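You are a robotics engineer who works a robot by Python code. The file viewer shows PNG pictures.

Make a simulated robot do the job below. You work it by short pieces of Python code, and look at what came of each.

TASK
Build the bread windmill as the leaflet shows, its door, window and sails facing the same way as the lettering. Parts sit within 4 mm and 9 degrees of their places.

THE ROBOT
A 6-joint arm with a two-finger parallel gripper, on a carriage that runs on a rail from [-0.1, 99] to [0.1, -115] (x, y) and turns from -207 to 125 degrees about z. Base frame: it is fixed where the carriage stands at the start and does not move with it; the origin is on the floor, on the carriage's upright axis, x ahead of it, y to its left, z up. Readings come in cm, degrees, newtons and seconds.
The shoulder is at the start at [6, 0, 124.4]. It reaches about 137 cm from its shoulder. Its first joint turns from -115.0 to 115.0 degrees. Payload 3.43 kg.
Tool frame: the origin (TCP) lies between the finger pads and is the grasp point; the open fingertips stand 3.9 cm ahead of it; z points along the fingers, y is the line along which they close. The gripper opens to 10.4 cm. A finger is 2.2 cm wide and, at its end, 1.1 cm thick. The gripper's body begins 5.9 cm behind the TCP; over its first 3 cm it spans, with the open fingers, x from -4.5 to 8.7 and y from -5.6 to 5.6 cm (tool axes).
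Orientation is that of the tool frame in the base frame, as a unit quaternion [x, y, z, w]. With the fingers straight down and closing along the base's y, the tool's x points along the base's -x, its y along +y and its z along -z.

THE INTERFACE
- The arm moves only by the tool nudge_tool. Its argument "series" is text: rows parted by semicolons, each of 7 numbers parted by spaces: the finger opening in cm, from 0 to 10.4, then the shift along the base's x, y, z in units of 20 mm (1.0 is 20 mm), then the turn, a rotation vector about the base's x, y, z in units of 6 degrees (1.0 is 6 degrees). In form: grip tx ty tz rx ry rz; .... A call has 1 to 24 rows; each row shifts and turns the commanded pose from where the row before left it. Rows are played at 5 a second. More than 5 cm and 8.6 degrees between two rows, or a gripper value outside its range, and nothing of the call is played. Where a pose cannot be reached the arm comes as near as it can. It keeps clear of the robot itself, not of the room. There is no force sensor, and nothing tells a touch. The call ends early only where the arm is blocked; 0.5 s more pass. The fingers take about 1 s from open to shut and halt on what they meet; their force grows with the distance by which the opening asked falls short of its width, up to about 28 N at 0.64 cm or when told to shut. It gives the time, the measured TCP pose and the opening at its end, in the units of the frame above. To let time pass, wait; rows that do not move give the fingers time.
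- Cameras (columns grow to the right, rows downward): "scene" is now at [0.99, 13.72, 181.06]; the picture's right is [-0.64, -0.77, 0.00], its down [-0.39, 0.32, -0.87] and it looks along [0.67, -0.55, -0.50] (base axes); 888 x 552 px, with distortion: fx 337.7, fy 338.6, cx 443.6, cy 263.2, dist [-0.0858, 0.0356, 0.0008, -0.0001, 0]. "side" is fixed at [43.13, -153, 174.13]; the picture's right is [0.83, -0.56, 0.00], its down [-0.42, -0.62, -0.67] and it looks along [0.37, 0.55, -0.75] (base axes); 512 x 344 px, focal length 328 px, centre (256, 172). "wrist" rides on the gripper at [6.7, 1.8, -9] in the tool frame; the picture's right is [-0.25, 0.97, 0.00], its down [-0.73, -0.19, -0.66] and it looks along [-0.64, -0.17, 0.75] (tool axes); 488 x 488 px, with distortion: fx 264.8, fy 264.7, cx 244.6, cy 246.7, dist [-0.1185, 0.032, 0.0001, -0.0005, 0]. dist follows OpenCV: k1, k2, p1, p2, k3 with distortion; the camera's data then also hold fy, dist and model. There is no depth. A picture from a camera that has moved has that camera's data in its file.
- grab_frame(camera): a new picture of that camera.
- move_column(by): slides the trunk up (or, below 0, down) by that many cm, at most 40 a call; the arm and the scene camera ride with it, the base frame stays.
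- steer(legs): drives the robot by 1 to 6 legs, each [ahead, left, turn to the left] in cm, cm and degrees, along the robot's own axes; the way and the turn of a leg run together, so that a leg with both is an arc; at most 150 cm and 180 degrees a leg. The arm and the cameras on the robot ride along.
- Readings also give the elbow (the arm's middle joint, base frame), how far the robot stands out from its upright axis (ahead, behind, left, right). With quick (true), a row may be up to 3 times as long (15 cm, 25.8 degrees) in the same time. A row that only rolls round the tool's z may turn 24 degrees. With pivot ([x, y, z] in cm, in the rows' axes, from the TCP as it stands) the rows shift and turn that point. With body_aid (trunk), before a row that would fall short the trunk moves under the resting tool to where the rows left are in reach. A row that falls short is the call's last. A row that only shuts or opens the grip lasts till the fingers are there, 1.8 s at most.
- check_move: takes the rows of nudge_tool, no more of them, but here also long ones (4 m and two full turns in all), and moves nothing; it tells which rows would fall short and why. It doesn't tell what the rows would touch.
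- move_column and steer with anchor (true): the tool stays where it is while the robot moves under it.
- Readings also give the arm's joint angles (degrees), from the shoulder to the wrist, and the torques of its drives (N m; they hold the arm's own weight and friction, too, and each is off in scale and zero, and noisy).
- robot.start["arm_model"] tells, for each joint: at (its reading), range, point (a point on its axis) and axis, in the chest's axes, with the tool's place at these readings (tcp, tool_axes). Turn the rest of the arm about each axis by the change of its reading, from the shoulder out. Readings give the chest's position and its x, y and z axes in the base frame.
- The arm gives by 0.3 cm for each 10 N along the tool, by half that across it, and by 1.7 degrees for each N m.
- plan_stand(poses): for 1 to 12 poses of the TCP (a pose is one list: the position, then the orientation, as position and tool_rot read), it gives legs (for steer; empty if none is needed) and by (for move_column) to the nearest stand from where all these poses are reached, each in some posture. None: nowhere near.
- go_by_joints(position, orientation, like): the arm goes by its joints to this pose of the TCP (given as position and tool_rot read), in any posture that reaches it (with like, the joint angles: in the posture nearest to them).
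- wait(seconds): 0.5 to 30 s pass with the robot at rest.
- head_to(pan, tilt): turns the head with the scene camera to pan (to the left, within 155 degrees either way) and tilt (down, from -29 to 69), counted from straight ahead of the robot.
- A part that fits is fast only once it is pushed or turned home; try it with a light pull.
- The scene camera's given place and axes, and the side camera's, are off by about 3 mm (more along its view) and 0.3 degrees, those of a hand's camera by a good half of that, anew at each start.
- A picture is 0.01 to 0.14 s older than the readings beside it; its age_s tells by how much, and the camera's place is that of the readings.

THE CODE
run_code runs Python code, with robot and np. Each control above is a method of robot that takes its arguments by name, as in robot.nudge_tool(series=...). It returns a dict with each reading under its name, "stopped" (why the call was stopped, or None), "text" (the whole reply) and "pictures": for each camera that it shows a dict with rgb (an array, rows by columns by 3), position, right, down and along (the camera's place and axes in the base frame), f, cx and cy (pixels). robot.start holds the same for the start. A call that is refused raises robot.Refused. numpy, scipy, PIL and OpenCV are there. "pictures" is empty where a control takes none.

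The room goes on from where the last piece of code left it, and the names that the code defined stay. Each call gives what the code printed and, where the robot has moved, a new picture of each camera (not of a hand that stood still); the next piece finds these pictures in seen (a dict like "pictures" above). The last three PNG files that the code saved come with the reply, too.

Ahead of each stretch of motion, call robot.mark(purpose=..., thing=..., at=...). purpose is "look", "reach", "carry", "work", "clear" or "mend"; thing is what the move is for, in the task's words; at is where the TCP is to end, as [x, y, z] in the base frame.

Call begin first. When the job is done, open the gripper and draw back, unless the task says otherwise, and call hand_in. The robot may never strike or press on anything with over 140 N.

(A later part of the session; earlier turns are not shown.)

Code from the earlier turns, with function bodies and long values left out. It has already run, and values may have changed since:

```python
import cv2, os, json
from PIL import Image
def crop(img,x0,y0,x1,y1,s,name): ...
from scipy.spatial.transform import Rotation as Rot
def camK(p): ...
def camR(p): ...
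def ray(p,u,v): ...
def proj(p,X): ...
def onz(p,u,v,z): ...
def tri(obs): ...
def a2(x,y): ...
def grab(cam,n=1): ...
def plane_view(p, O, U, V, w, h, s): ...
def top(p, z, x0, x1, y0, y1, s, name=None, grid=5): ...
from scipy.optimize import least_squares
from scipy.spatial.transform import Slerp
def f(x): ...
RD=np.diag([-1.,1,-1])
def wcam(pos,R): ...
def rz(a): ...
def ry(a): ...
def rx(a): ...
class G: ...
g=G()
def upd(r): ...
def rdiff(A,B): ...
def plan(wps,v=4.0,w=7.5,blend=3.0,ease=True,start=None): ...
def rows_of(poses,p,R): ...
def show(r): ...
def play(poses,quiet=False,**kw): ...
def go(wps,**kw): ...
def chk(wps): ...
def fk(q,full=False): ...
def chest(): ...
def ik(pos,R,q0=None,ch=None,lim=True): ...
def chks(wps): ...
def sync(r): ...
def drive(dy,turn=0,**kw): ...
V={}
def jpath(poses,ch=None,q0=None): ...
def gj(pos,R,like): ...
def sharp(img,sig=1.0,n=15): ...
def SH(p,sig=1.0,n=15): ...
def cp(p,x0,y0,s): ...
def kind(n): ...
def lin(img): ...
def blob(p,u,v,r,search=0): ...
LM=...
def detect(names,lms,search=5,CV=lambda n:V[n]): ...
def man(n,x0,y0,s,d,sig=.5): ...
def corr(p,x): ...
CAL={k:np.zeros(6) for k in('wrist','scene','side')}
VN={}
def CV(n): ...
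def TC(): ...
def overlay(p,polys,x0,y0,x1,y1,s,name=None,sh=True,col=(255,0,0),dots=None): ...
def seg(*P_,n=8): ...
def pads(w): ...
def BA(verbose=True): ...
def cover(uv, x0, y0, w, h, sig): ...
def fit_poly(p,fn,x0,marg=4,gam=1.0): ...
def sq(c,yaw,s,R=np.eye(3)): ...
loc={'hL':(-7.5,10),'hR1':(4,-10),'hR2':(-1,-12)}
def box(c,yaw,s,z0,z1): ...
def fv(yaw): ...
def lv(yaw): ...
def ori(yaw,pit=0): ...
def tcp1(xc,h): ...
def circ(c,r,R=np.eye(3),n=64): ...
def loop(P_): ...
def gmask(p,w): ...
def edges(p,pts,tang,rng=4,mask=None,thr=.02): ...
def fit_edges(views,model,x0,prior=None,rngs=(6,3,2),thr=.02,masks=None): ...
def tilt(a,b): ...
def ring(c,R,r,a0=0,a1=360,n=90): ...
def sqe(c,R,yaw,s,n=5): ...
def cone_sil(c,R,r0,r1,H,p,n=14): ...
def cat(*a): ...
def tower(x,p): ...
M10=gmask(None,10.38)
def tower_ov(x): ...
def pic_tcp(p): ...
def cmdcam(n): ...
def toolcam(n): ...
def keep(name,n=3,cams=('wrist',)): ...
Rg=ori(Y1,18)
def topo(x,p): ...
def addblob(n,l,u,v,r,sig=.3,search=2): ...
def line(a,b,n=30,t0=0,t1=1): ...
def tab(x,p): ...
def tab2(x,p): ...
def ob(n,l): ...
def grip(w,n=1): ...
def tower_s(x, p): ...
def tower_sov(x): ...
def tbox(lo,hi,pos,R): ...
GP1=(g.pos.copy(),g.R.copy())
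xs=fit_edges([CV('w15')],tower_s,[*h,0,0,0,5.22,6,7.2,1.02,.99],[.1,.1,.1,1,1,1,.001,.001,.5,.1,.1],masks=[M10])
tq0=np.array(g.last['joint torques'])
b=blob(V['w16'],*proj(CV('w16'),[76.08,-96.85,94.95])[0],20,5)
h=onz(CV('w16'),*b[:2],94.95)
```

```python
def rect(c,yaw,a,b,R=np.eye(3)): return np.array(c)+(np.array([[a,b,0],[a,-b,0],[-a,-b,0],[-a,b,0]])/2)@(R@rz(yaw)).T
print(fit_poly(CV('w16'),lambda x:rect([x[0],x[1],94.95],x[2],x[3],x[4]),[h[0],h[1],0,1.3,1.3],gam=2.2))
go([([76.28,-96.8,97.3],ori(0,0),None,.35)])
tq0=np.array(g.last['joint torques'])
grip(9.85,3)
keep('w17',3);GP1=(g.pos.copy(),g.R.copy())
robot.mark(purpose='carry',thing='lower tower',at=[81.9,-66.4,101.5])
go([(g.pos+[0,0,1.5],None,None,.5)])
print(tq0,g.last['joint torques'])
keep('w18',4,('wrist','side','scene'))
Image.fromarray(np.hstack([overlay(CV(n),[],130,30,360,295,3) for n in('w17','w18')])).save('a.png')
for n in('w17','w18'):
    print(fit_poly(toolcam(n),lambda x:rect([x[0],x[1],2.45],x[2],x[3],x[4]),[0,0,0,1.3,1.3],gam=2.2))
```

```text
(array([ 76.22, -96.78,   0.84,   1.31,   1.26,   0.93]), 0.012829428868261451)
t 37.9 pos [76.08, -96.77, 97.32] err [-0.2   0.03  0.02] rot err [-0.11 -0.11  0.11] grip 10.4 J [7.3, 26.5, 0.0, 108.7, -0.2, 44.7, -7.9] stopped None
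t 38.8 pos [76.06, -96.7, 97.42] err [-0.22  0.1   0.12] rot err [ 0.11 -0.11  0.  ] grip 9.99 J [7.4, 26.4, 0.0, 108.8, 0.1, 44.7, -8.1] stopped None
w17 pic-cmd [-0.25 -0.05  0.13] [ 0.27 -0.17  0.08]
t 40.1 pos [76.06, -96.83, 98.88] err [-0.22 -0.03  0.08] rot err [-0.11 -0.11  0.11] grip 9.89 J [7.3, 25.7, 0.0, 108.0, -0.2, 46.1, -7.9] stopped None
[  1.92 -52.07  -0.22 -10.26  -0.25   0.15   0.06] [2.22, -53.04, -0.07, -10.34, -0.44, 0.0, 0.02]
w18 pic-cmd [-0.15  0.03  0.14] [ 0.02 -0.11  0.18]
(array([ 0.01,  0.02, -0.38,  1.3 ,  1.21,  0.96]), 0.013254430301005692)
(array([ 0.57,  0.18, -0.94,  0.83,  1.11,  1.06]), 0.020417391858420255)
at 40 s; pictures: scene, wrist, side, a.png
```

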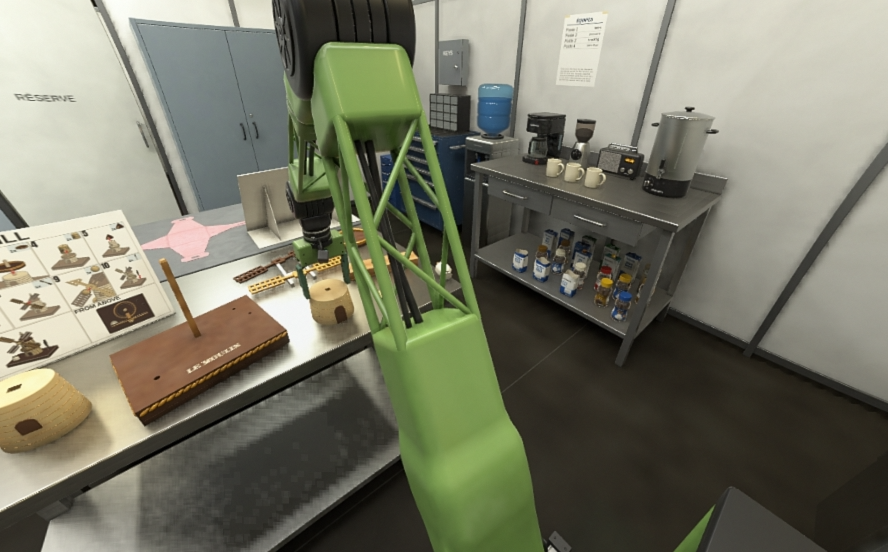

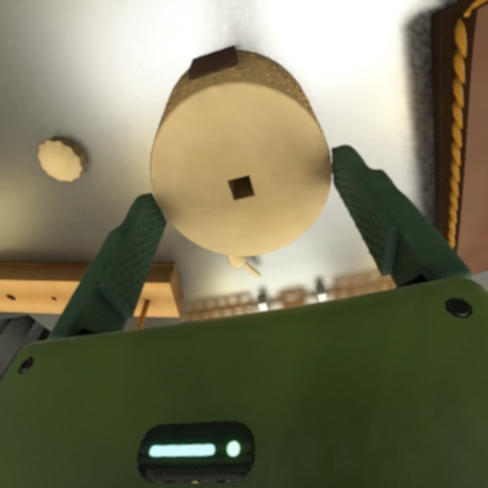

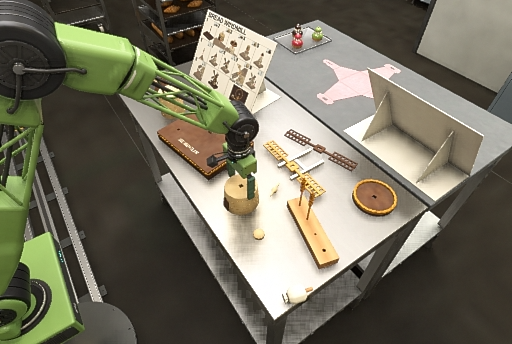

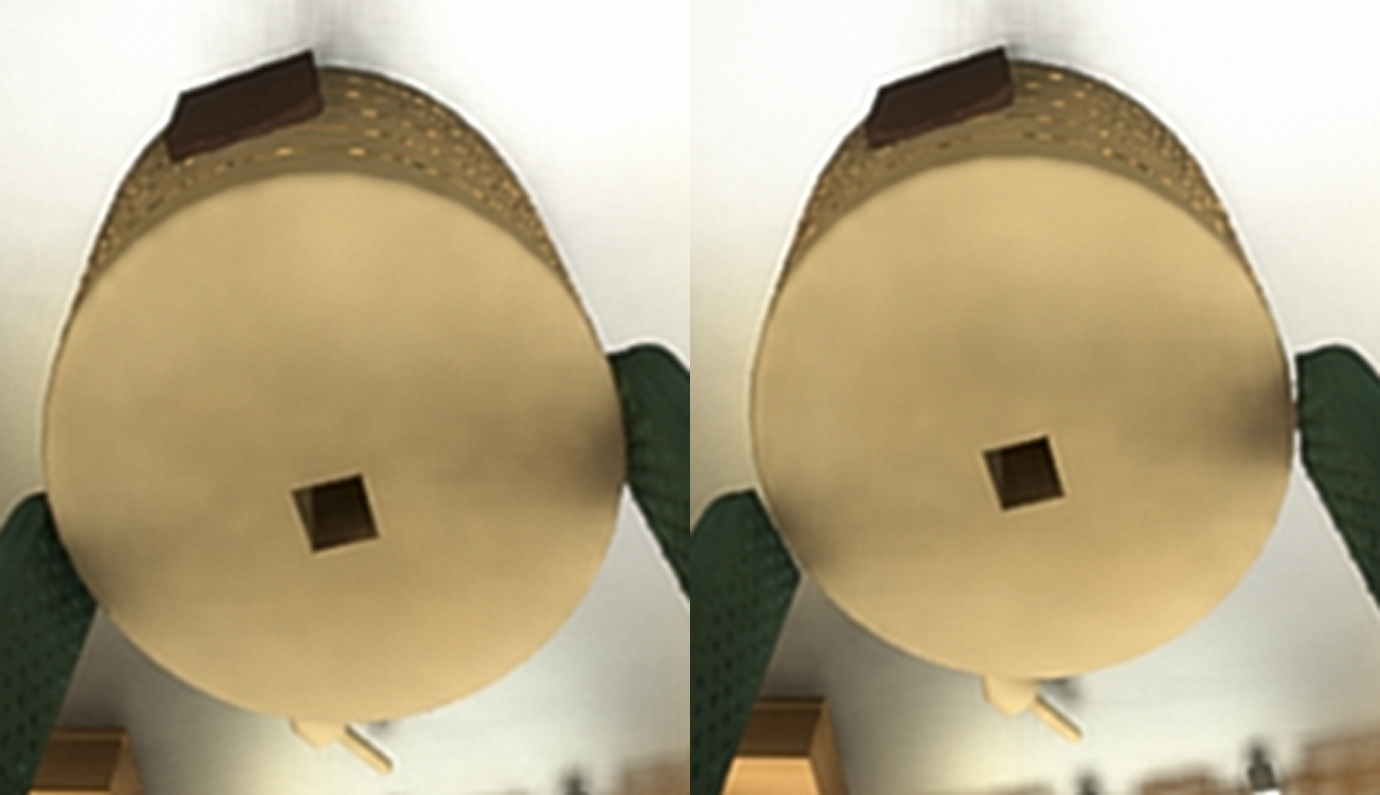

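```python
robot.mark(purpose='mend',thing='lower tower',at=[76.1,-96.8,97.2])
grip(10.4,1)
go([([76.26,-96.8,97.1],ori(0,0),10.4,.45)])
tq0=np.array(g.last['joint torques'])
grip(9.55,3)
keep('w17',3);GP1=(g.pos.copy(),g.R.copy())
robot.mark(purpose='carry',thing='lower tower',at=[81.9,-66.4,101.5])
go([(g.pos+[0,0,1.5],None,None,.4)])
print(tq0,g.last['joint torques'])
keep('w18',4,('wrist','side','scene'))
Image.fromarray(np.hstack([overlay(CV(n),[],130,30,360,295,3) for n in('w17','w18')])).save('a.png')
for n in('w17','w18'):
    print(fit_poly(toolcam(n),lambda x:rect([x[0],x[1],2.25],x[2],x[3],x[4]),[0,0,0,1.3,1.3],gam=2.2))
```

```text
t 40.6 pos [76.06, -96.84, 98.9] err [-0.22 -0.04  0.1 ] rot err [-0.11 -0.11  0.11] grip 10.39 J [7.3, 25.7, 0.0, 108.0, -0.2, 46.1, -7.9] stopped None
t 42.0 pos [76.0, -96.78, 97.25] err [-0.26  0.02  0.15] rot err [-0.11 -0.11  0.11] grip 10.39 J [7.3, 26.5, 0.0, 108.9, -0.1, 44.5, -7.9] stopped None
t 43.2 pos [75.99, -96.82, 97.01] err [-0.27 -0.02 -0.09] rot err [ 0.11 -0.11  0.11] grip 9.82 J [7.4, 26.5, 0.0, 109.0, 0.2, 44.5, -8.3] stopped None
w17 pic-cmd [-0.39  0.01  0.18] [ 0.35 -0.03  0.09]
t 44.5 pos [76.06, -96.74, 98.71] err [-0.2   0.06  0.11] rot err [ 0.   -0.11  0.11] grip 9.82 J [7.4, 25.8, 0.0, 108.1, 0.2, 46.0, -8.2] stopped None
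[  1.79 -48.71  -0.59  -8.76  -0.29   0.26   0.01] [1.21, -54.88, 0.09, -11.06, -0.33, 0.12, 0.03]
w18 pic-cmd [-0.03 -0.08 -0.03] [ 0.26 -0.08  0.1 ]
(array([-0.02,  0.03, -0.85,  1.29,  1.19,  0.91]), 0.019812749832377307)
(array([-0.03,  0.03, -1.02,  1.29,  1.2 ,  0.95]), 0.010582283835700963)
at 45 s; pictures: scene, wrist, side, a.png
```

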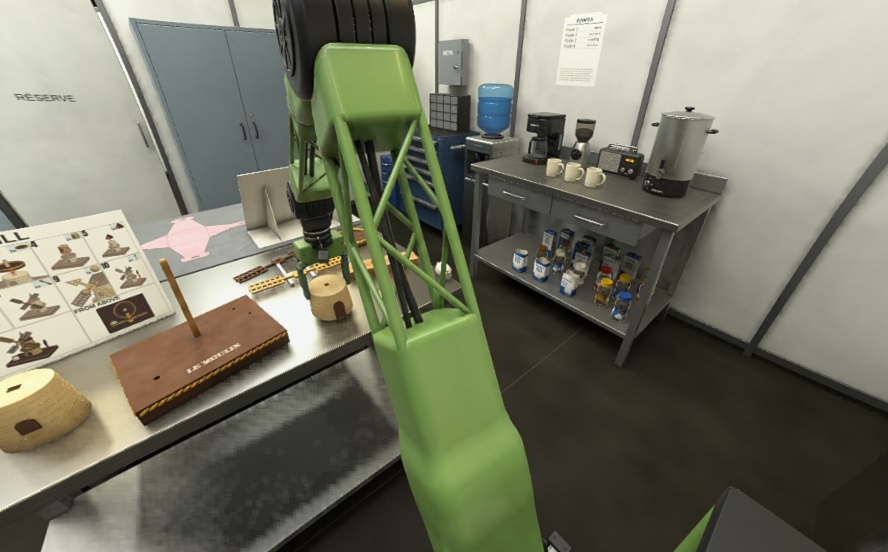

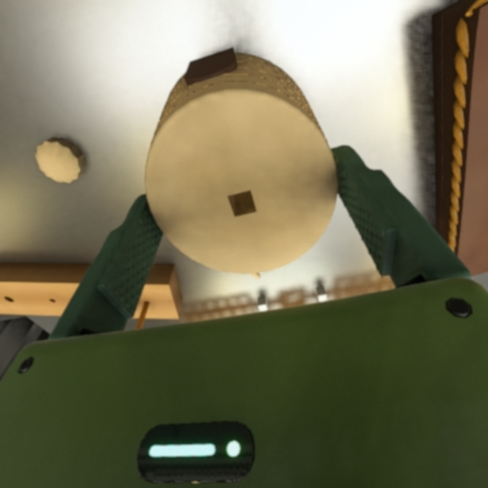

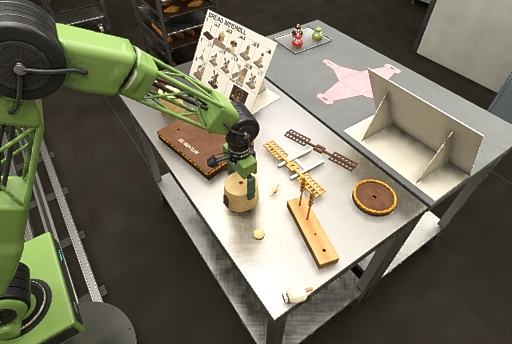

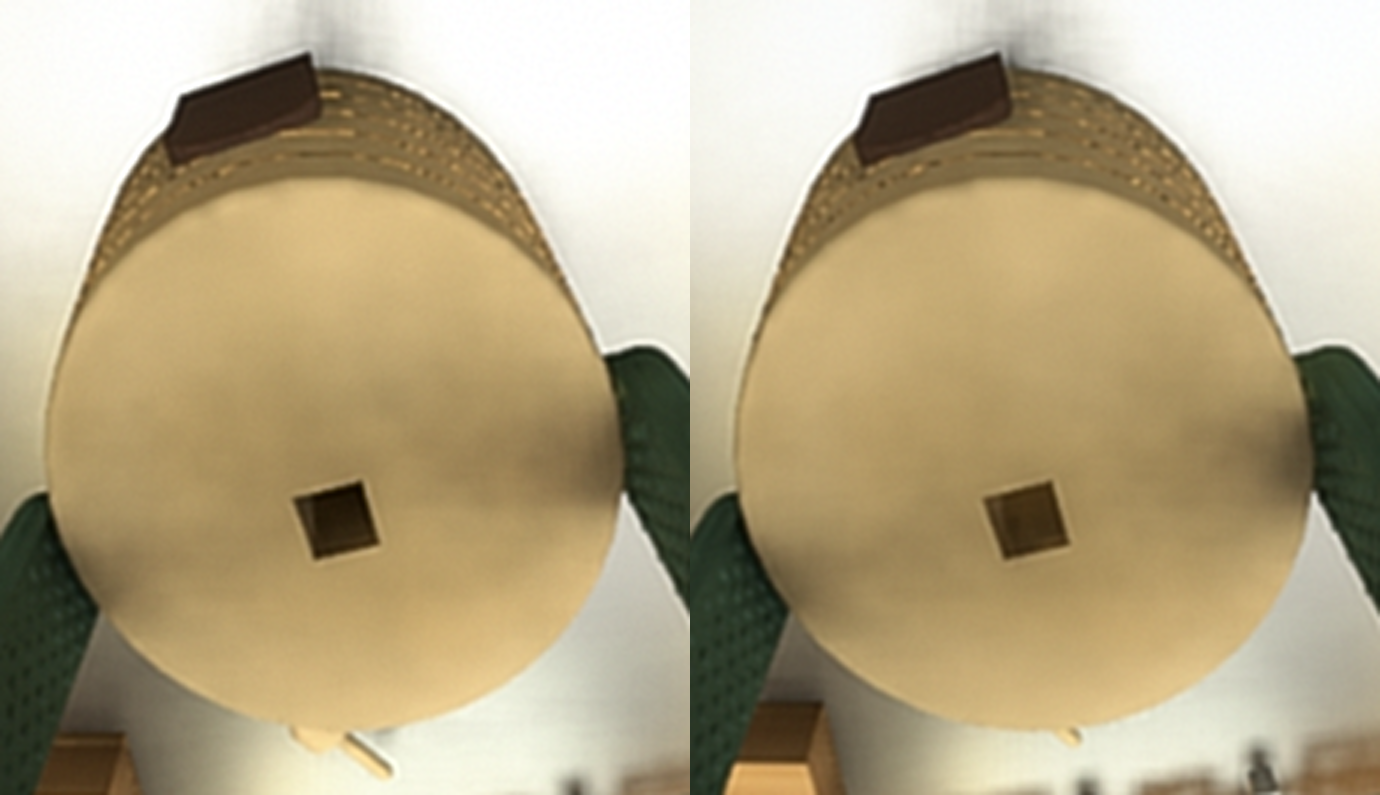

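```python
def tower_h(x,p):
    # top centre(3), top tilt(2), bottom offset(2), H, sx, sy
    c=x[:3];A=np.array([[x[8],0,-x[5]/x[7]],[0,x[9],-x[6]/x[7]],[-np.radians(x[4]),np.radians(x[3]),1]])
    q={'position':np.linalg.solve(A,p['position']-c)}
    P_,T_=cat(ring(np.zeros(3),np.eye(3),5.22),sqe(np.zeros(3),np.eye(3),0,1.3),cone_sil(np.zeros(3),np.eye(3),5.22,6.0,x[7],q))
    return c+P_@A.T,T_@A.T
for ns,c in((['w5','w4','w5_scene','s0'],LM['t1'][0]),(['w7'],[75.8,-97.05,94.93]),(['w8'],[75.8,-97.05,94.93]),(['w11'],[76.1,-97,94.93]),(['w15'],[76.08,-96.85,94.93]),(['w16'],[76.2,-96.8,94.93]),(['w15_side','w15_scene'],[76.08,-96.85,94.93])):
    r=fit_edges([CV(n) for n in ns],tower_h,[*c,0,0,0,0,7.5 if ns[0]=='w5' else 7.2,1,1 if ns[0] in('w5','w7','w8') else .97],[.2,.2,.02,1,1,.3,.3,.05,.05,.05],rngs=(4,3,2) if kind(ns[0])=='wrist' else (2,2),masks=[M10 if kind(n)=='wrist' else None for n in ns]);print(ns,r[0],r[2:])
# door edges in w8 on the door plane
p=CV('w8');im=plane_view(SH(p),[69.9,-94.5,93.5],[0,-1,0],[0,0,-1],5,7,120)
p=CV('w11');im2=plane_view(SH(p),[70.2,-94.5,93.5],[0,-1,0],[0,0,-1],5,7,120)
for a in(im,im2):
    for c in range(0,600,60): cv2.line(a,(c,0),(c,840),(0,160,255),1)
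    for c in range(0,840,60): cv2.line(a,(0,c),(600,c),(0,160,255),1)
Image.fromarray(np.hstack([im,im2])).save('a.png')
```

```text
['w5', 'w4', 'w5_scene', 's0'] [ 75.14 -94.41  95.2    0.1   -0.3    0.01  -0.05   7.5    1.01   1.01] (626, 0.15365752510636024)
['w7'] [ 75.78 -97.01  94.93  -0.71   0.37  -0.15  -0.22   7.17   1.     1.  ] (143, 0.1419618140108865)
['w8'] [ 75.76 -97.01  94.93  -0.47   0.66  -0.11  -0.23   7.2    1.     0.99] (156, 0.11441128810426159)
['w11'] [ 76.16 -96.99  94.93  -0.36   0.72  -0.17  -0.18   7.16   1.01   0.99] (159, 0.16384376242590992)
['w15'] [ 76.09 -96.86  94.93  -0.54   1.31  -0.16  -0.19   7.24   1.     0.97] (165, 0.16779592724977907)
['w16'] [ 76.24 -96.77  94.93  -0.5    1.38  -0.16  -0.17   7.19   1.01   0.97] (145, 0.1920214240340781)
['w15_side', 'w15_scene'] [ 76.09 -96.81  94.92  -0.27  -0.34  -0.2   -0.21   7.14   0.99   0.96] (288, 0.12845423319285296)
at 45 s; pictures: a.png
```

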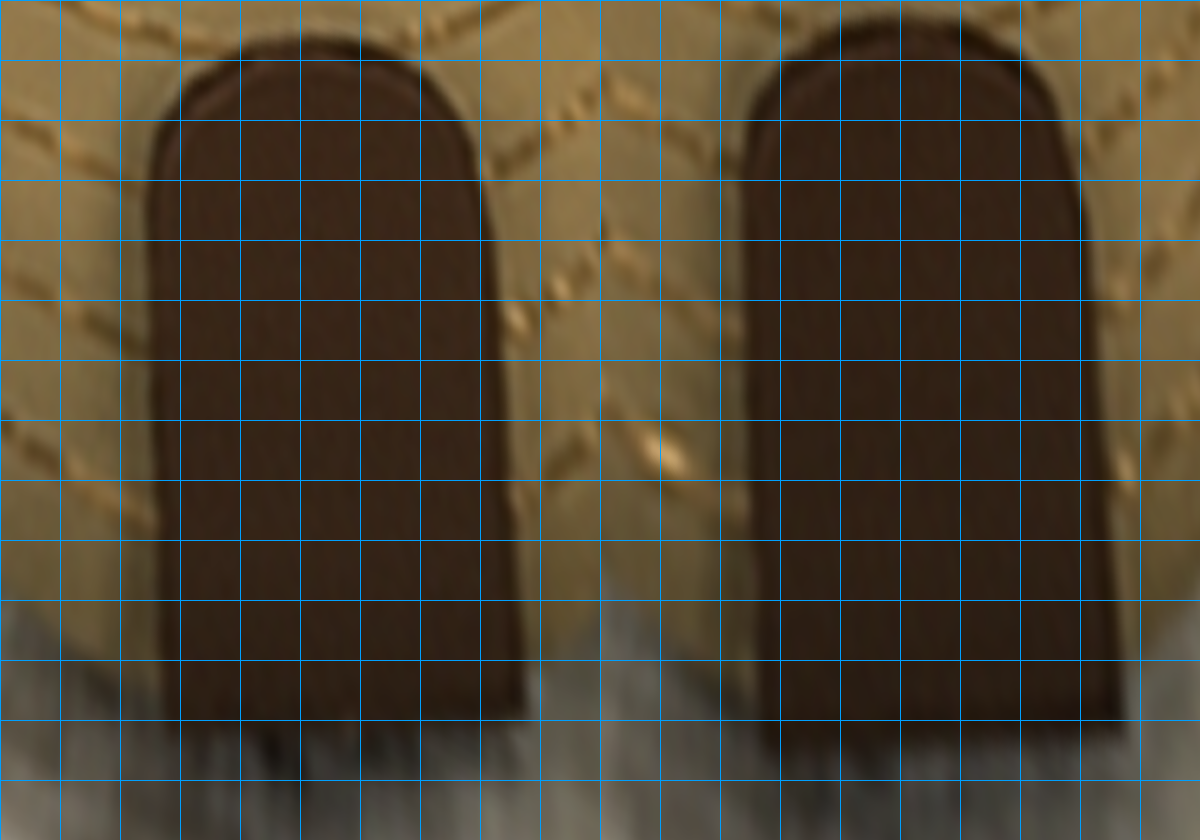

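```python
def plan(wps,v=3.0,w=7.0,sm=2.0,start=None):
    p0,R0,g0=start if start else (g.pos,g.R,g.grip)
    Ps=[np.array(p0,float)];Rs=[R0];Gs=[g0];T=[0.]
    for wp in wps:
        p=np.array(wp[0],float) if wp[0] is not None else Ps[-1]
        R=wp[1] if wp[1] is not None else Rs[-1]
        gr=wp[2] if len(wp)>2 and wp[2] is not None else Gs[-1]
        vv=wp[3] if len(wp)>3 else v
        dt=max(np.linalg.norm(p-Ps[-1])/vv,np.linalg.norm(rdiff(Rs[-1],R))/w,abs(gr-Gs[-1])/2.0,1e-3)
        Ps.append(p);Rs.append(R);Gs.append(gr);T.append(T[-1]+dt)
    T=np.array(T);Ps=np.array(Ps);sl=Slerp(T,Rot.from_matrix(np.array(Rs)))
    sm=min(sm,T[-1]*.5);tot=T[-1]+sm;n=max(1,int(np.ceil(tot-1e-6)));out=[]
    for k in range(1,n+1):
        t=np.clip(tot*k/n-np.linspace(0,sm,15),0,T[-1])
        out.append((np.array([np.interp(t,T,Ps[:,i]).mean() for i in range(3)]),sl(t).mean().as_matrix(),float(np.interp(t,T,Gs).mean())))
    out[-1]=(Ps[-1],Rs[-1],Gs[-1]);return out
def go(wps,**kw):
    pk={k:kw.pop(k) for k in ('v','w','sm') if k in kw}
    return play(plan(wps,**pk),**kw)
r=least_squares(lambda x:np.concatenate([x[:2]+rz(x[2])[:2,:2]@np.array(v)-LM[k][0][:2] for k,v in loc.items()]),[82,-66,11.]);POST=r.x[:2].copy();BY=r.x[2];ZB=np.mean([LM[k][0][2] for k in loc]);print(POST,BY,ZB)
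OFF=np.array([-.2,0,.08])   # measured minus commanded
Rp=rz(10.25)@tilt(1.0,-.9)@RD
MOUTH=np.array([.13,-.14,9.45])
def tcpm(z): return np.array([*POST,z])-Rp@MOUTH-OFF
wps=[([76.6,-95.5,106],None),([79,-80,122.8],Rp),(tcpm(113.3),Rp,None,2.0)]
print(chks(wps))
robot.mark(purpose='carry',thing='lower tower',at=[81.9,-66.4,101.5])
go(wps,v=2.6,sm=3)
keep('w19',4,('wrist','side','scene'))
print(fit_poly(toolcam('w19'),lambda x:rect([x[0],x[1],2.25],x[2],x[3],x[4]),[0,0,0,1.3,1.3],gam=2.2))
Image.fromarray(np.hstack([overlay(CV(n),[],130,30,360,295,3) for n in('w18','w19')])).save('a.png')
```

```text
[ 81.95 -66.38] 10.940026778392516 91.74968071361877
would fall short: row 3 (row 3: the arm would meet the robot's body; short by 5.5 cm and 0.0 degrees; the last pose is in reach with the trunk moved by 5.0 cm; with body_aid the robot looks for a place from which the rows are in reach)
t 48.6 pos [80.63, -71.98, 122.95] err [-1.51 -5.58  0.28] rot err [0.07 0.01 0.19] grip 9.82 J [-11.8, 21.7, 0.0, 82.3, 1.2, 75.1, 0.5] stopped None
w19 pic-cmd [-1.54 -5.47  0.13] [ 0.16 -0.03  0.15]
(array([-0.03,  0.03, -1.16,  1.29,  1.2 ,  0.9 ]), 0.01727823796811776)
at 49 s; pictures: scene, wrist, side, a.png
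```

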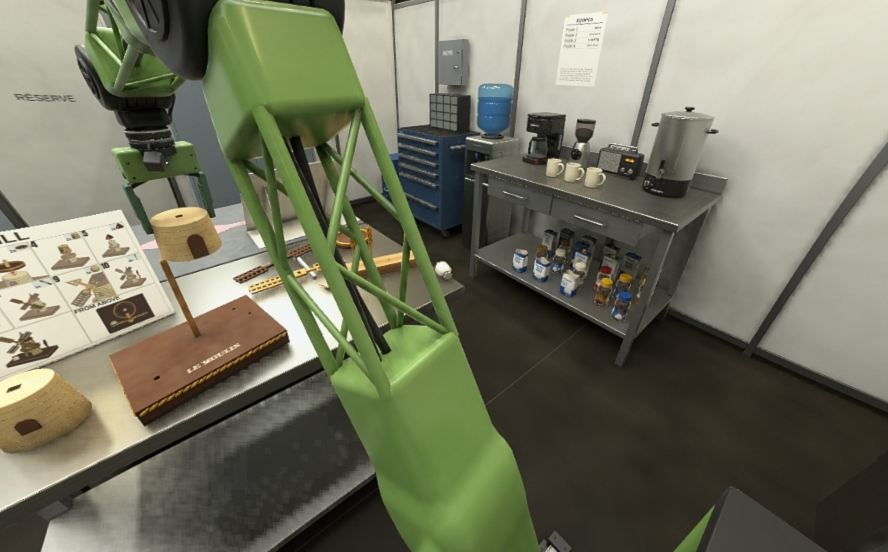

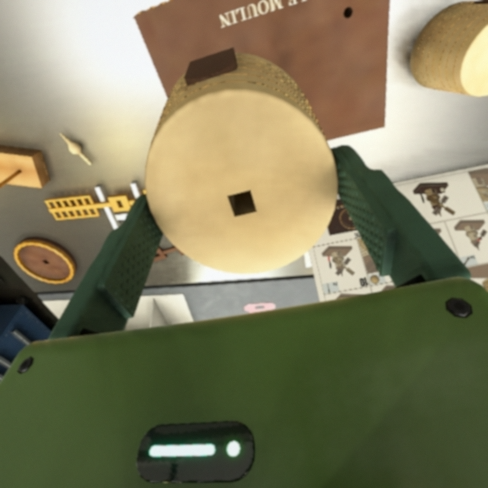

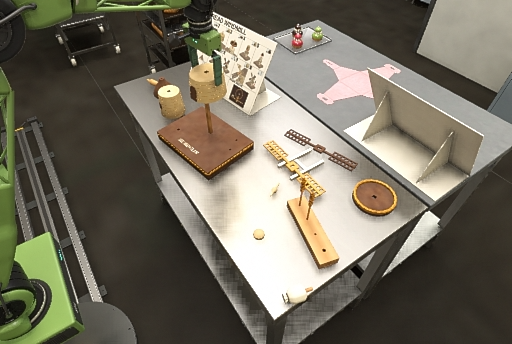

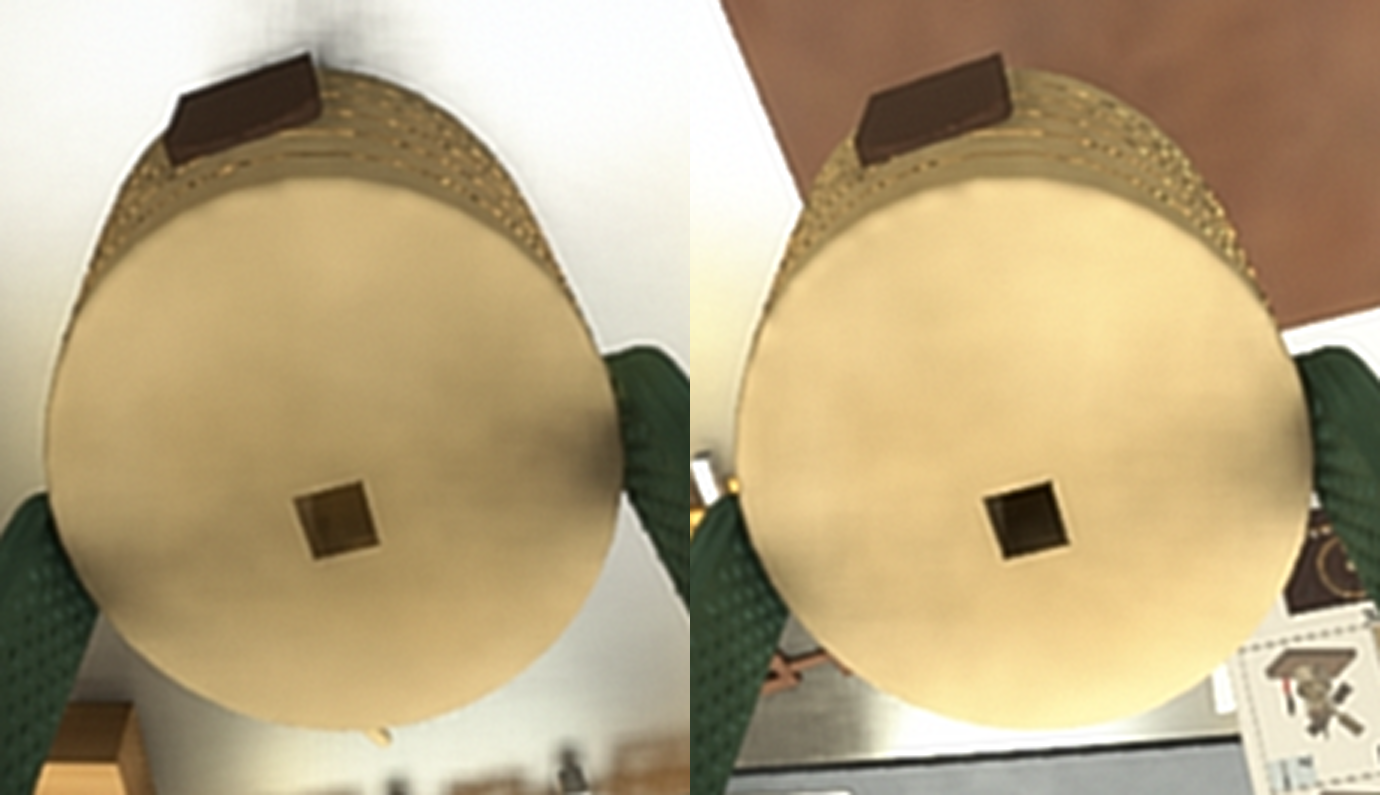

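```python
print(g.last['text'])
a,b=pic_tcp(V['w19']);g.pos=(a+g.mpos)/2;g.R=Rp.copy()
print(chks([(g.pos,g.R)]))
def P7(p,R): return [float(a) for a in p]+[float(a) for a in Rot.from_matrix(R).as_quat()]
need=[P7(tcpm(113.3),Rp),P7(tcpm(98),Rp),P7([80.2,-66.7,101],ori(11,28)),P7([72,-68,108],ori(11,28))]
r=robot.plan_stand(poses=need);print(r['text'] if isinstance(r,dict) else r)
r=robot.plan_stand(poses=need+[P7([108,-116,92.5],ori(0,0)),P7([82,-60,118],ori(11,0))]);print(r['text'] if isinstance(r,dict) else r)
for y in(-72,-71,-70): print(y,chks([([80.6,y,122.9],Rp)])[:100])
for z in(118,110,100): print(z,chks([([80.6,-74,z],Rp),([81.9,-66.4,z],Rp)])[:200])
for p_ in([105,-100,100],[105,-110,100],[105,-115,100],[105,-120,100]): print(p_,chks([(p_,Rp)])[:200])
```

```text
time: 48.6
position: [80.63, -71.98, 122.95]
tool_rot: [-0.091, 0.996, 0.01, 0.007]
grip_width: 9.82
joint angles: [-11.8, 21.7, 0.0, 82.3, 1.2, 75.1, 0.5]
joint torques: [2.16, -53.65, -0.12, -14.06, -0.09, -0.06, 0.07]
elbow: [35.41, -81.14, 151.0]
out of reach, approached as far as the arm can: row 18 (row 18: the arm would meet the robot's body; short by 0.8 cm and 0.0 degrees)
joints allow a turn about the tool's z of: [170.0, -170.0]
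trunk travel left (down, up): [-50.0, 49.0]
robot x, y, heading: [0.22, -87.1, -0.8]
stands out: [85.5, 31.0, 209.1, 51.2]
chest position: [0.09, -86.95, 88.55]
chest axes: [[0.9999, -0.0108, -0.0001], [0.0108, 0.9999, 0.0], [0.0001, 0.0, 1.0]]
head pan, tilt: [-39.4, 29.9]
every row is in reach
legs: []
by: 10.0
legs: []
by: 10.0
-72 every row is in reach
-71 would fall short: row 1 (row 1: the arm would meet the robot's body; short by 0.9 cm and 0.0 degrees
-70 would fall short: row 1 (row 1: the arm would meet the robot's body; short by 1.9 cm and 0.0 degrees
118 would fall short: row 2 (row 2: the arm would meet the robot's body; short by 5.4 cm and 0.0 degrees; the last pose is in reach with the trunk moved by 5.0 cm; with body_aid the robot looks for a plac
110 would fall short: row 2 (row 2: the arm would meet the robot's body; short by 5.5 cm and 0.0 degrees; the last pose is in reach with the trunk moved by 5.0 cm; with body_aid the robot looks for a plac
100 would fall short: row 2 (row 2: the arm would meet the robot's body; short by 5.7 cm and 0.0 degrees; the last pose is in reach with the trunk moved by 5.0 cm; with body_aid the robot looks for a plac
[105, -100, 100] every row is in reach
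[105, -110, 100] would fall short: row 1 (row 1: the arm would meet the robot's body; short by 2.1 cm and 0.0 degrees; the last pose is in reach with the trunk moved by 5.0 cm; with body_aid the robot looks for a plac
[105, -115, 100] would fall short: row 1 (row 1: the arm would meet the robot's body; short by 9.5 cm and 0.0 degrees; the last pose is in reach with the trunk moved by 5.0 cm; with body_aid the robot looks for a plac
[105, -120, 100] would fall short: row 1 (row 1: the arm would meet the robot's body; short by 15.9 cm and 0.0 degrees; the last pose is in reach with the trunk moved by 10.0 cm; with body_aid the robot looks for a pl
at 49 s; pictures: scene, wrist, side
```

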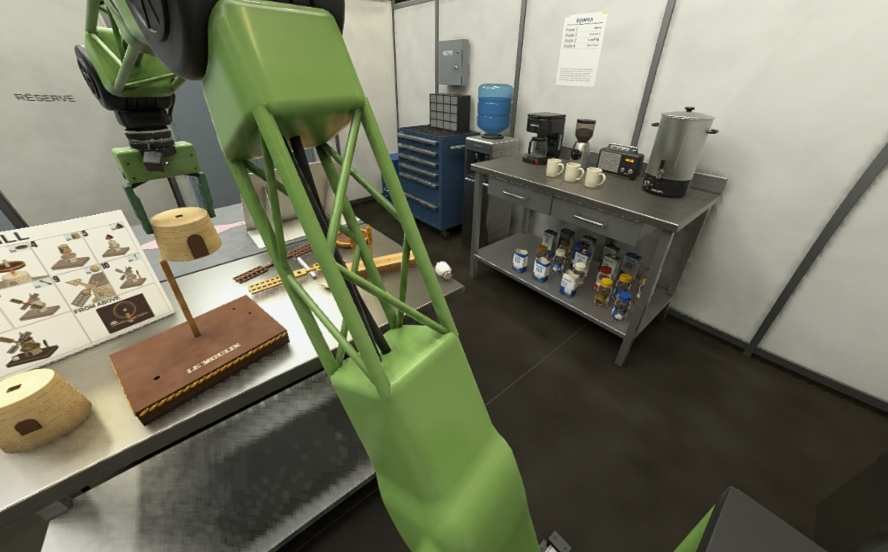

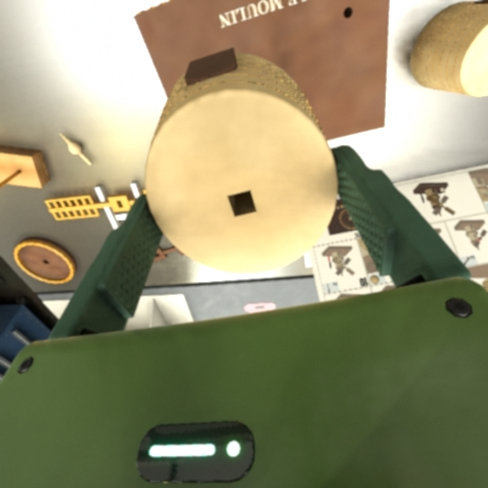

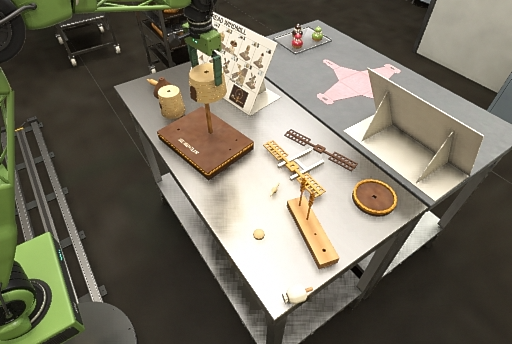

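```python
def go(wps,check=True,**kw):
    pk={k:kw.pop(k) for k in ('v','w','sm') if k in kw}
    ps=plan(wps,**pk)
    if check:
        sub=ps if len(ps)<=24 else [ps[int(i)] for i in np.linspace(0,len(ps)-1,24).round()]
        t=robot.check_move(series='; '.join(rows_of(sub,g.pos,g.R)))['text']
        if 'every row is in reach' not in t: raise RuntimeError(t)
    return play(ps,**kw)
def play(poses,quiet=False,**kw):
    for i in range(0,len(poses),24):
        ch=poses[i:i+24]
        r=robot.nudge_tool(series='; '.join(rows_of(ch,g.pos,g.R)),**kw)
        g.pos,g.R,g.grip=ch[-1]; upd(r)
        if r['stopped'] or 'out of reach' in r['text']:
            show(r);g.pos,g.R=g.mpos.copy(),g.mR.copy(); raise RuntimeError(r['text'])
    if not quiet: show(r)
    return r
r=robot.move_column(by=10,anchor=True);upd(r);show(r)
OFF=np.zeros(3)
go([(tcpm(113.2),Rp,None,1.5)])
keep('w20',4,('wrist','side','scene'))
print(fit_poly(toolcam('w20'),lambda x:rect([x[0],x[1],2.25],x[2],x[3],x[4]),[0,0,0,1.3,1.3],gam=2.2))
pp,pR=pic_tcp(V['w20']);print('mouth by readings',pp+pR@MOUTH,g.mpos+g.mR@MOUTH)
def held1(pp,pR): return [pp+a@pR.T for a in(circ([-.03,.03,2.25],1)*[5.27,4.85,1],circ([0,0,0],1)*[6.05,5.6,1]+MOUTH,loop(sq(MOUTH,0,1.25)))]
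B=held1(pp,pR)+box(POST,BY,1.2,ZB,111.7)
u,v=proj(CV('w20_scene'),[*POST,114])[0].astype(int);u2,v2=proj(CV('w20_side'),[*POST,114])[0].astype(int)
Image.fromarray(np.hstack([overlay(CV('w20_scene'),B,u-50,v-50,u+50,v+50,7,sh=False),overlay(CV('w20_side'),B,u2-35,v2-35,u2+35,v2+35,10,sh=False)])).save('a.png')
```

```text
t 50.7 pos [80.66, -71.86, 122.86] err [ 0.05  0.07 -0.02] rot err [0.07 0.01 0.19] grip 9.82 J [-11.8, 23.8, 0.0, 91.3, 1.2, 64.0, 0.3] stopped None
t 52.3 pos [81.98, -66.36, 122.57] err [ 0.04  0.04 -0.08] rot err [0.07 0.01 0.19] grip 9.82 J [-15.5, 25.8, 0.0, 88.0, 1.2, 65.2, 4.1] stopped None
w20 pic-cmd [ 0.08 -0.09 -0.02] [0.24 0.06 0.14]
(array([-0.03,  0.03, -0.92,  1.29,  1.2 ,  0.9 ]), 0.020328050109103126)
mouth by readings [ 82.02 -66.43 113.18] [ 81.99 -66.32 113.12]
at 52 s; pictures: scene, wrist, side, a.png
```

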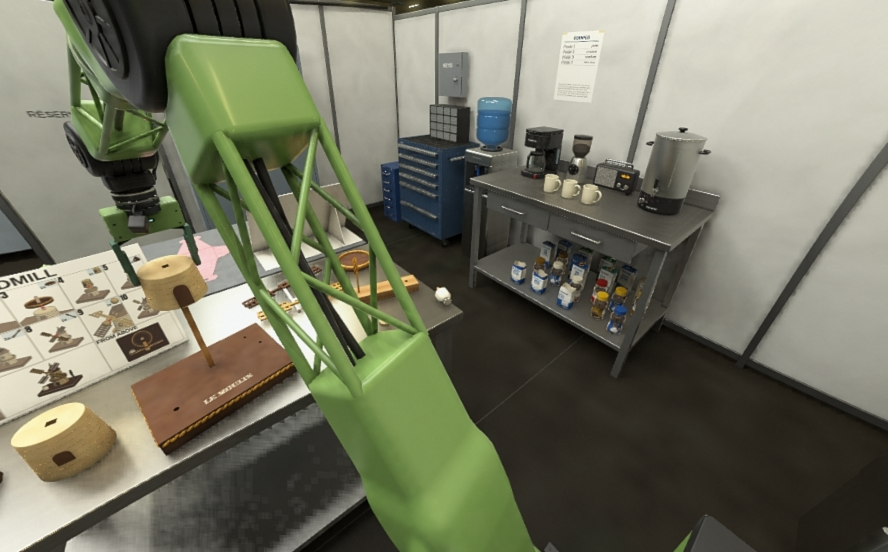

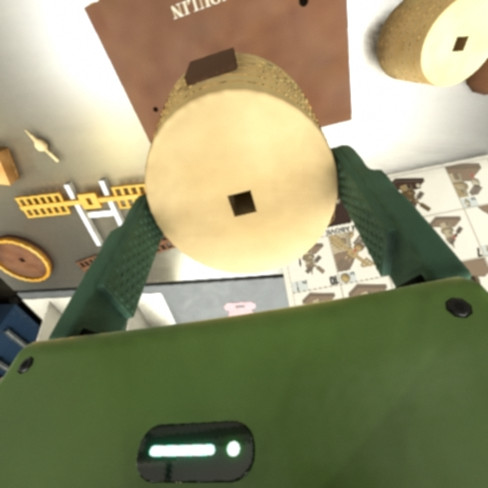

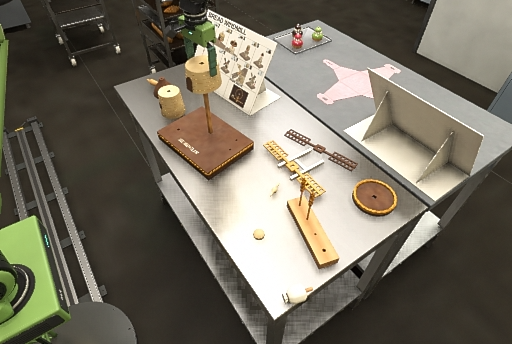

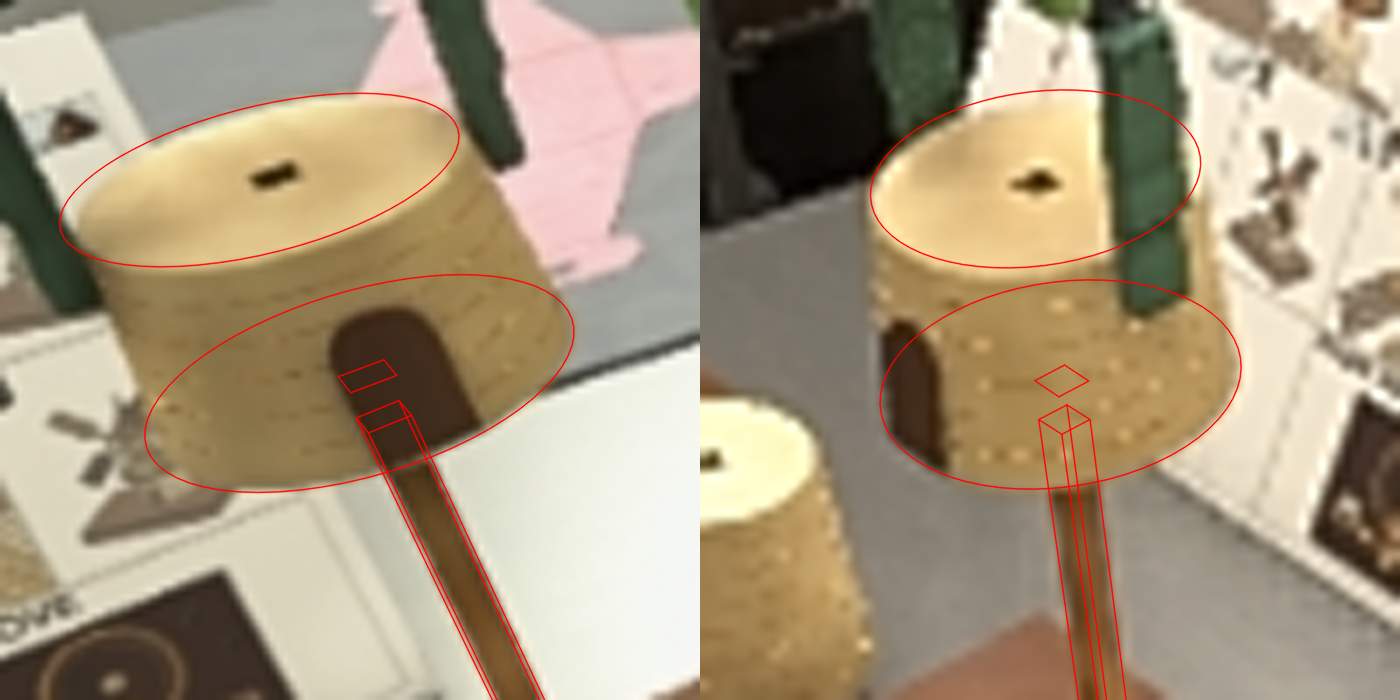

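```python
def refine(n,lms,extra=(),verbose=True):
    """refine the pose of picture n from known landmarks; returns camera"""
    p=corr(V[n],CAL[kind(n)]);ob_=[]
    for l in lms:
        X,sz=LM[l];u,v=proj(p,X)[0];dep=(X-p['position'])@p['along'];r=sz*.62*p['f']/dep+2
        b=blob(p,u,v,r,2)
        if b and b[2]<.25 and b[3]>.2: ob_.append((l,X,b[0],b[1],.3))
    ob_+=[(l,LM[l][0],u,v,.6) for l,u,v in extra]
    def f(x):
        q=corr(V[n],CAL[kind(n)]+x)
        return np.r_[((proj(q,[o[1] for o in ob_])-np.array([o[2:4] for o in ob_]))/np.array([o[4] for o in ob_])[:,None]).ravel(),x/np.r_[[.08]*3,[.13]*3]]
    r=least_squares(f,np.zeros(6),loss='soft_l1',f_scale=2);VN[n]=r.x
    if verbose: print(n,[(o[0],(proj(p,o[1])[0]-o[2:4]).round(1).tolist()) for o in ob_],'->',r.x,np.abs(r.fun[:-6]).max().round(1))
    return CV(n)
def tool_of(q):
    t=TC();R=camR(q).T@camR(t);return q['position']-R@t['position'],R
q=refine('w20',['hR2','t2','gal','gs']);pp,pR=tool_of(q);print(pp+pR@MOUTH,rdiff(RD,pR))
for n in('w20_scene','w20_side'):
    q=refine(n,['hL','hR1','hR2','t2','gal','ho4','ho3']);X=pp+pR@[-.03,.03,2.25];uv=proj(q,X)[0];print(uv,np.array(blob(q,*uv,4.5,2)))
overlay(CV('w20'),[[LM[l][0]] for l in('hL','hR2','t2','gal','gs','bFR','bRL')],0,0,488,300,3,'a.png');
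```

```text
w20 [('hR2', [-0.2, -0.4]), ('t2', [-0.2, 0.1]), ('gal', [0.2, 0.2]), ('gs', [0.2, -0.2])] -> [-0.   -0.01  0.02 -0.01 -0.    0.01] 1.2
[ 82.02 -66.43 113.15] [ 1.33 -0.76 10.39]
w20_scene [('hL', [0.0, 0.1]), ('hR1', [-0.1, 0.2]), ('hR2', [0.0, 0.0]), ('t2', [0.1, 0.1])] -> [-0.01  0.    0.01  0.01  0.    0.01] 0.4
[164.51 265.45] [164.94 265.69   0.09   0.7 ]
w20_side [('hL', [-0.1, -0.0]), ('hR1', [0.0, -0.0]), ('hR2', [0.0, 0.0]), ('t2', [-0.3, -0.0]), ('gal', [-0.1, 0.2]), ('ho4', [0.1, -0.2]), ('ho3', [0.0, 0.0])] -> [ 0.01  0.   -0.01  0.    0.02  0.01] 0.9
[201.16  62.48] [201.03  62.76   0.14   0.7 ]
at 52 s; pictures: a.png
```

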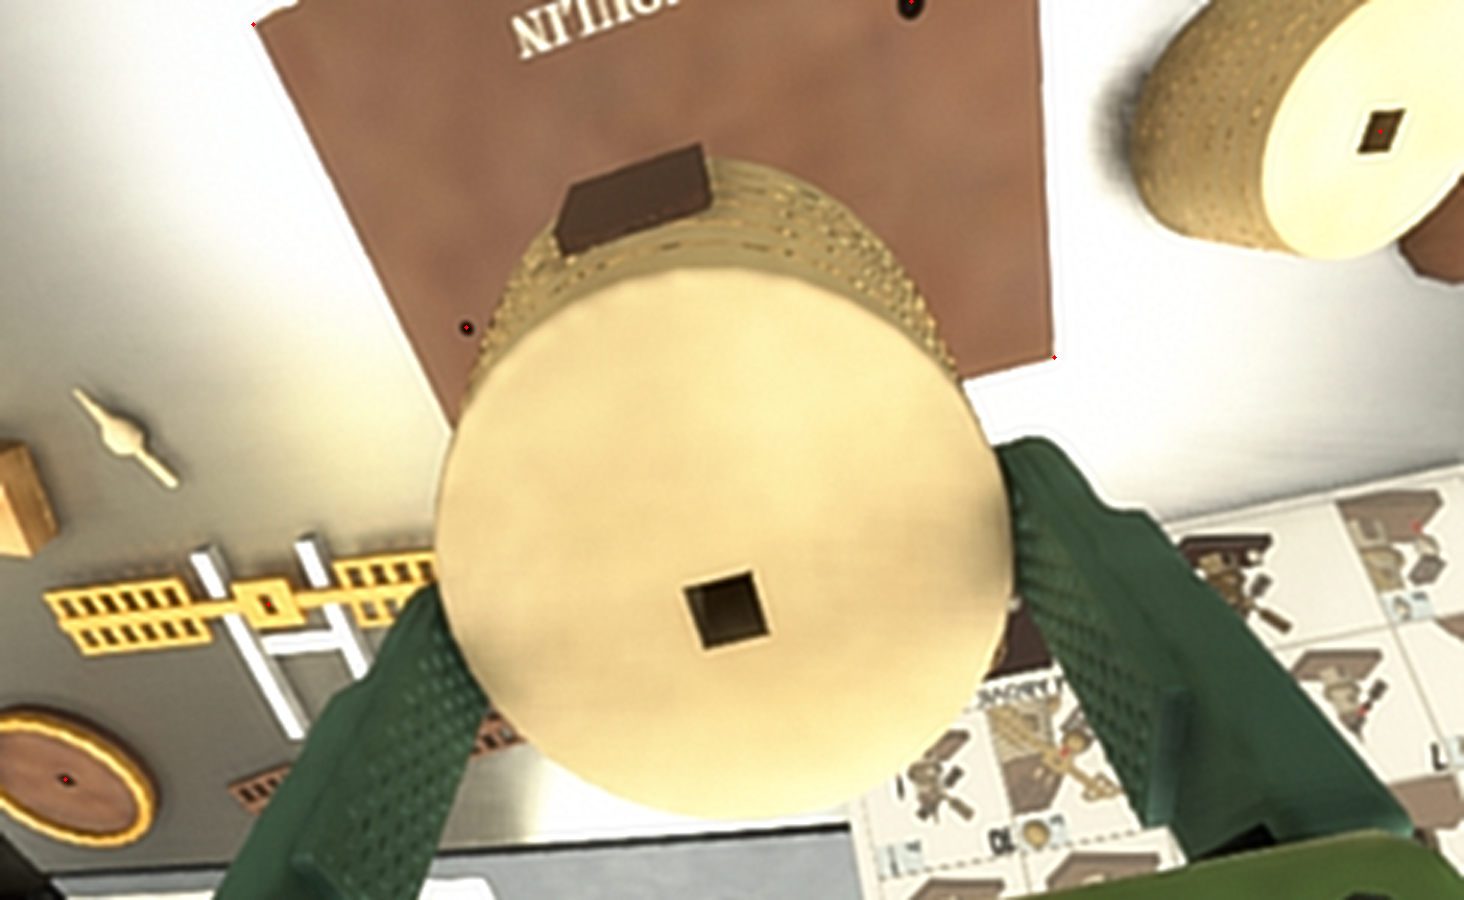

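```python
def st(): print('tq',g.last['joint torques'])
st()
go([(g.pos+[-.05,.05,-.8],None,None,.5),(g.pos+[-.05,.05,-2.2],None,None,.3)]);st()
keep('w21',3)
print(fit_poly(toolcam('w21'),lambda x:rect([x[0],x[1],2.25],x[2],x[3],x[4]),[0,0,0,1.3,1.3],gam=2.2))
```

```text
tq [1.53, -57.07, -0.13, -14.35, -0.16, 0.21, 0.07]
t 54.1 pos [81.78, -66.2, 121.15] err [-0.11  0.15  0.7 ] rot err [ 0.3  -0.09  0.42] grip 9.77 J [-15.6, 26.1, 0.0, 89.5, 1.3, 63.2, 3.8] stopped None
tq [2.75, -43.72, 0.09, -7.64, -0.54, 0.36, 0.17]
w21 pic-cmd [-0.   -0.12  0.74] [ 0.5  -0.08  0.34]
(array([-0.03,  0.03, -0.94,  1.29,  1.19,  0.89]), 0.02087285775895014)
at 54 s; pictures: scene, wrist, side
```

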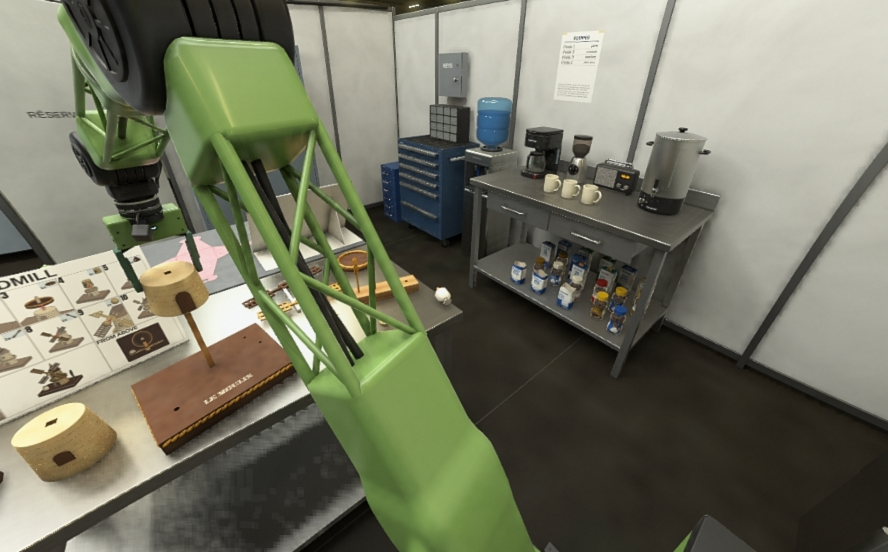

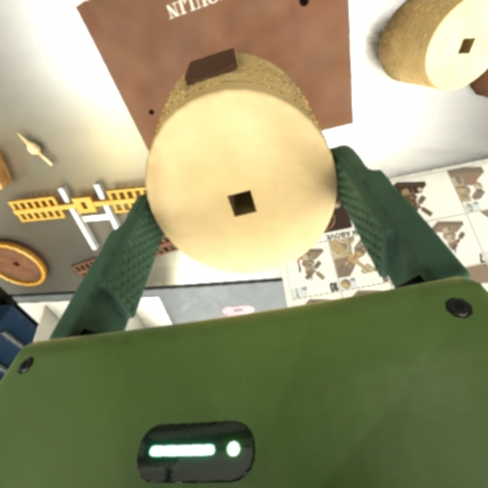

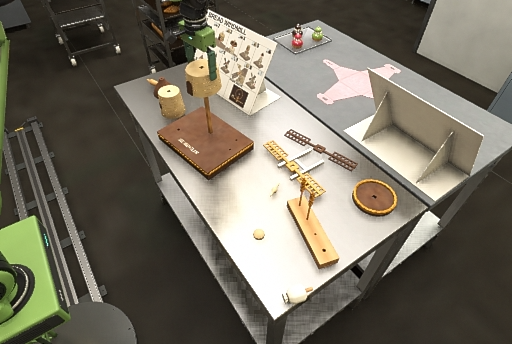

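```python
keep('w21',6,('side','scene'))
q=refine('w21',['hL','hR2','t2','gal','gs']);pp,pR=tool_of(q);print(pp+pR@MOUTH,rdiff(RD,pR))
def tower_w(x,p):
    c=x[:3];A=rz(10.9)@np.array([[x[8],0,-x[5]/x[7]],[0,x[9],-x[6]/x[7]],[-np.radians(x[4]),np.radians(x[3]),1]])
    q={'position':np.linalg.solve(A,p['position']-c)}
    P_,T_=cat(ring(np.zeros(3),np.eye(3),5.22),cone_sil(np.zeros(3),np.eye(3),5.22,6.0,x[7],q))
    return c+P_@A.T,T_@A.T
for k in('w20','w21'):
    for n in(k+'_scene',k+'_side'): refine(n,['hL','hR1','hR2','t2','gal','ho4','ho3'],verbose=False)
    pp,pR=tool_of(CV(k));c=pp+pR@[-.03,.03,2.25]
    r=fit_edges([CV(k+'_scene'),CV(k+'_side')],tower_w,[*c,0,0,0,0,7.2,1.02,.92],[.02,.02,.02,1,1,.3,.3,.5,.05,.05],rngs=(2,1.5));print(k,r[0],r[1],r[2:])
B=held1(pp,pR)+box(POST,BY,1.2,ZB,111.7)
Image.fromarray(np.hstack([overlay(CV('w21_scene'),B,u-50,v-50,u+50,v+50,7,sh=False),overlay(CV('w21_side'),B,u2-35,v2-35,u2+35,v2+35,10,sh=False)])).save('a.png')
Image.fromarray(np.hstack([overlay(CV(n),[],130,30,360,295,3) for n in('w20','w21')])).save('b.png')
```

```text
w21 [('hR2', [0.3, -0.1]), ('t2', [0.3, 0.6]), ('gal', [0.5, 0.6]), ('gs', [0.7, 0.2])] -> [ 0.03  0.01  0.02  0.04 -0.03 -0.  ] 1.4
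[ 81.95 -66.32 111.75] [ 1.59 -0.97 10.61]
w20 [ 81.93 -66.5  120.28   0.61  -1.47   0.02  -0.07   7.08   0.99   0.91] [0.03 0.02 0.02 0.16 0.18 0.04 0.02 0.03 0.   0.  ] (292, 0.12440962923456468)
w21 [ 81.87 -66.34 118.83   0.92  -1.76   0.02  -0.04   7.06   0.99   0.91] [0.03 0.01 0.02 0.15 0.2  0.04 0.02 0.03 0.   0.  ] (292, 0.11525416034846259)
at 54 s; pictures: a.png, b.png
```

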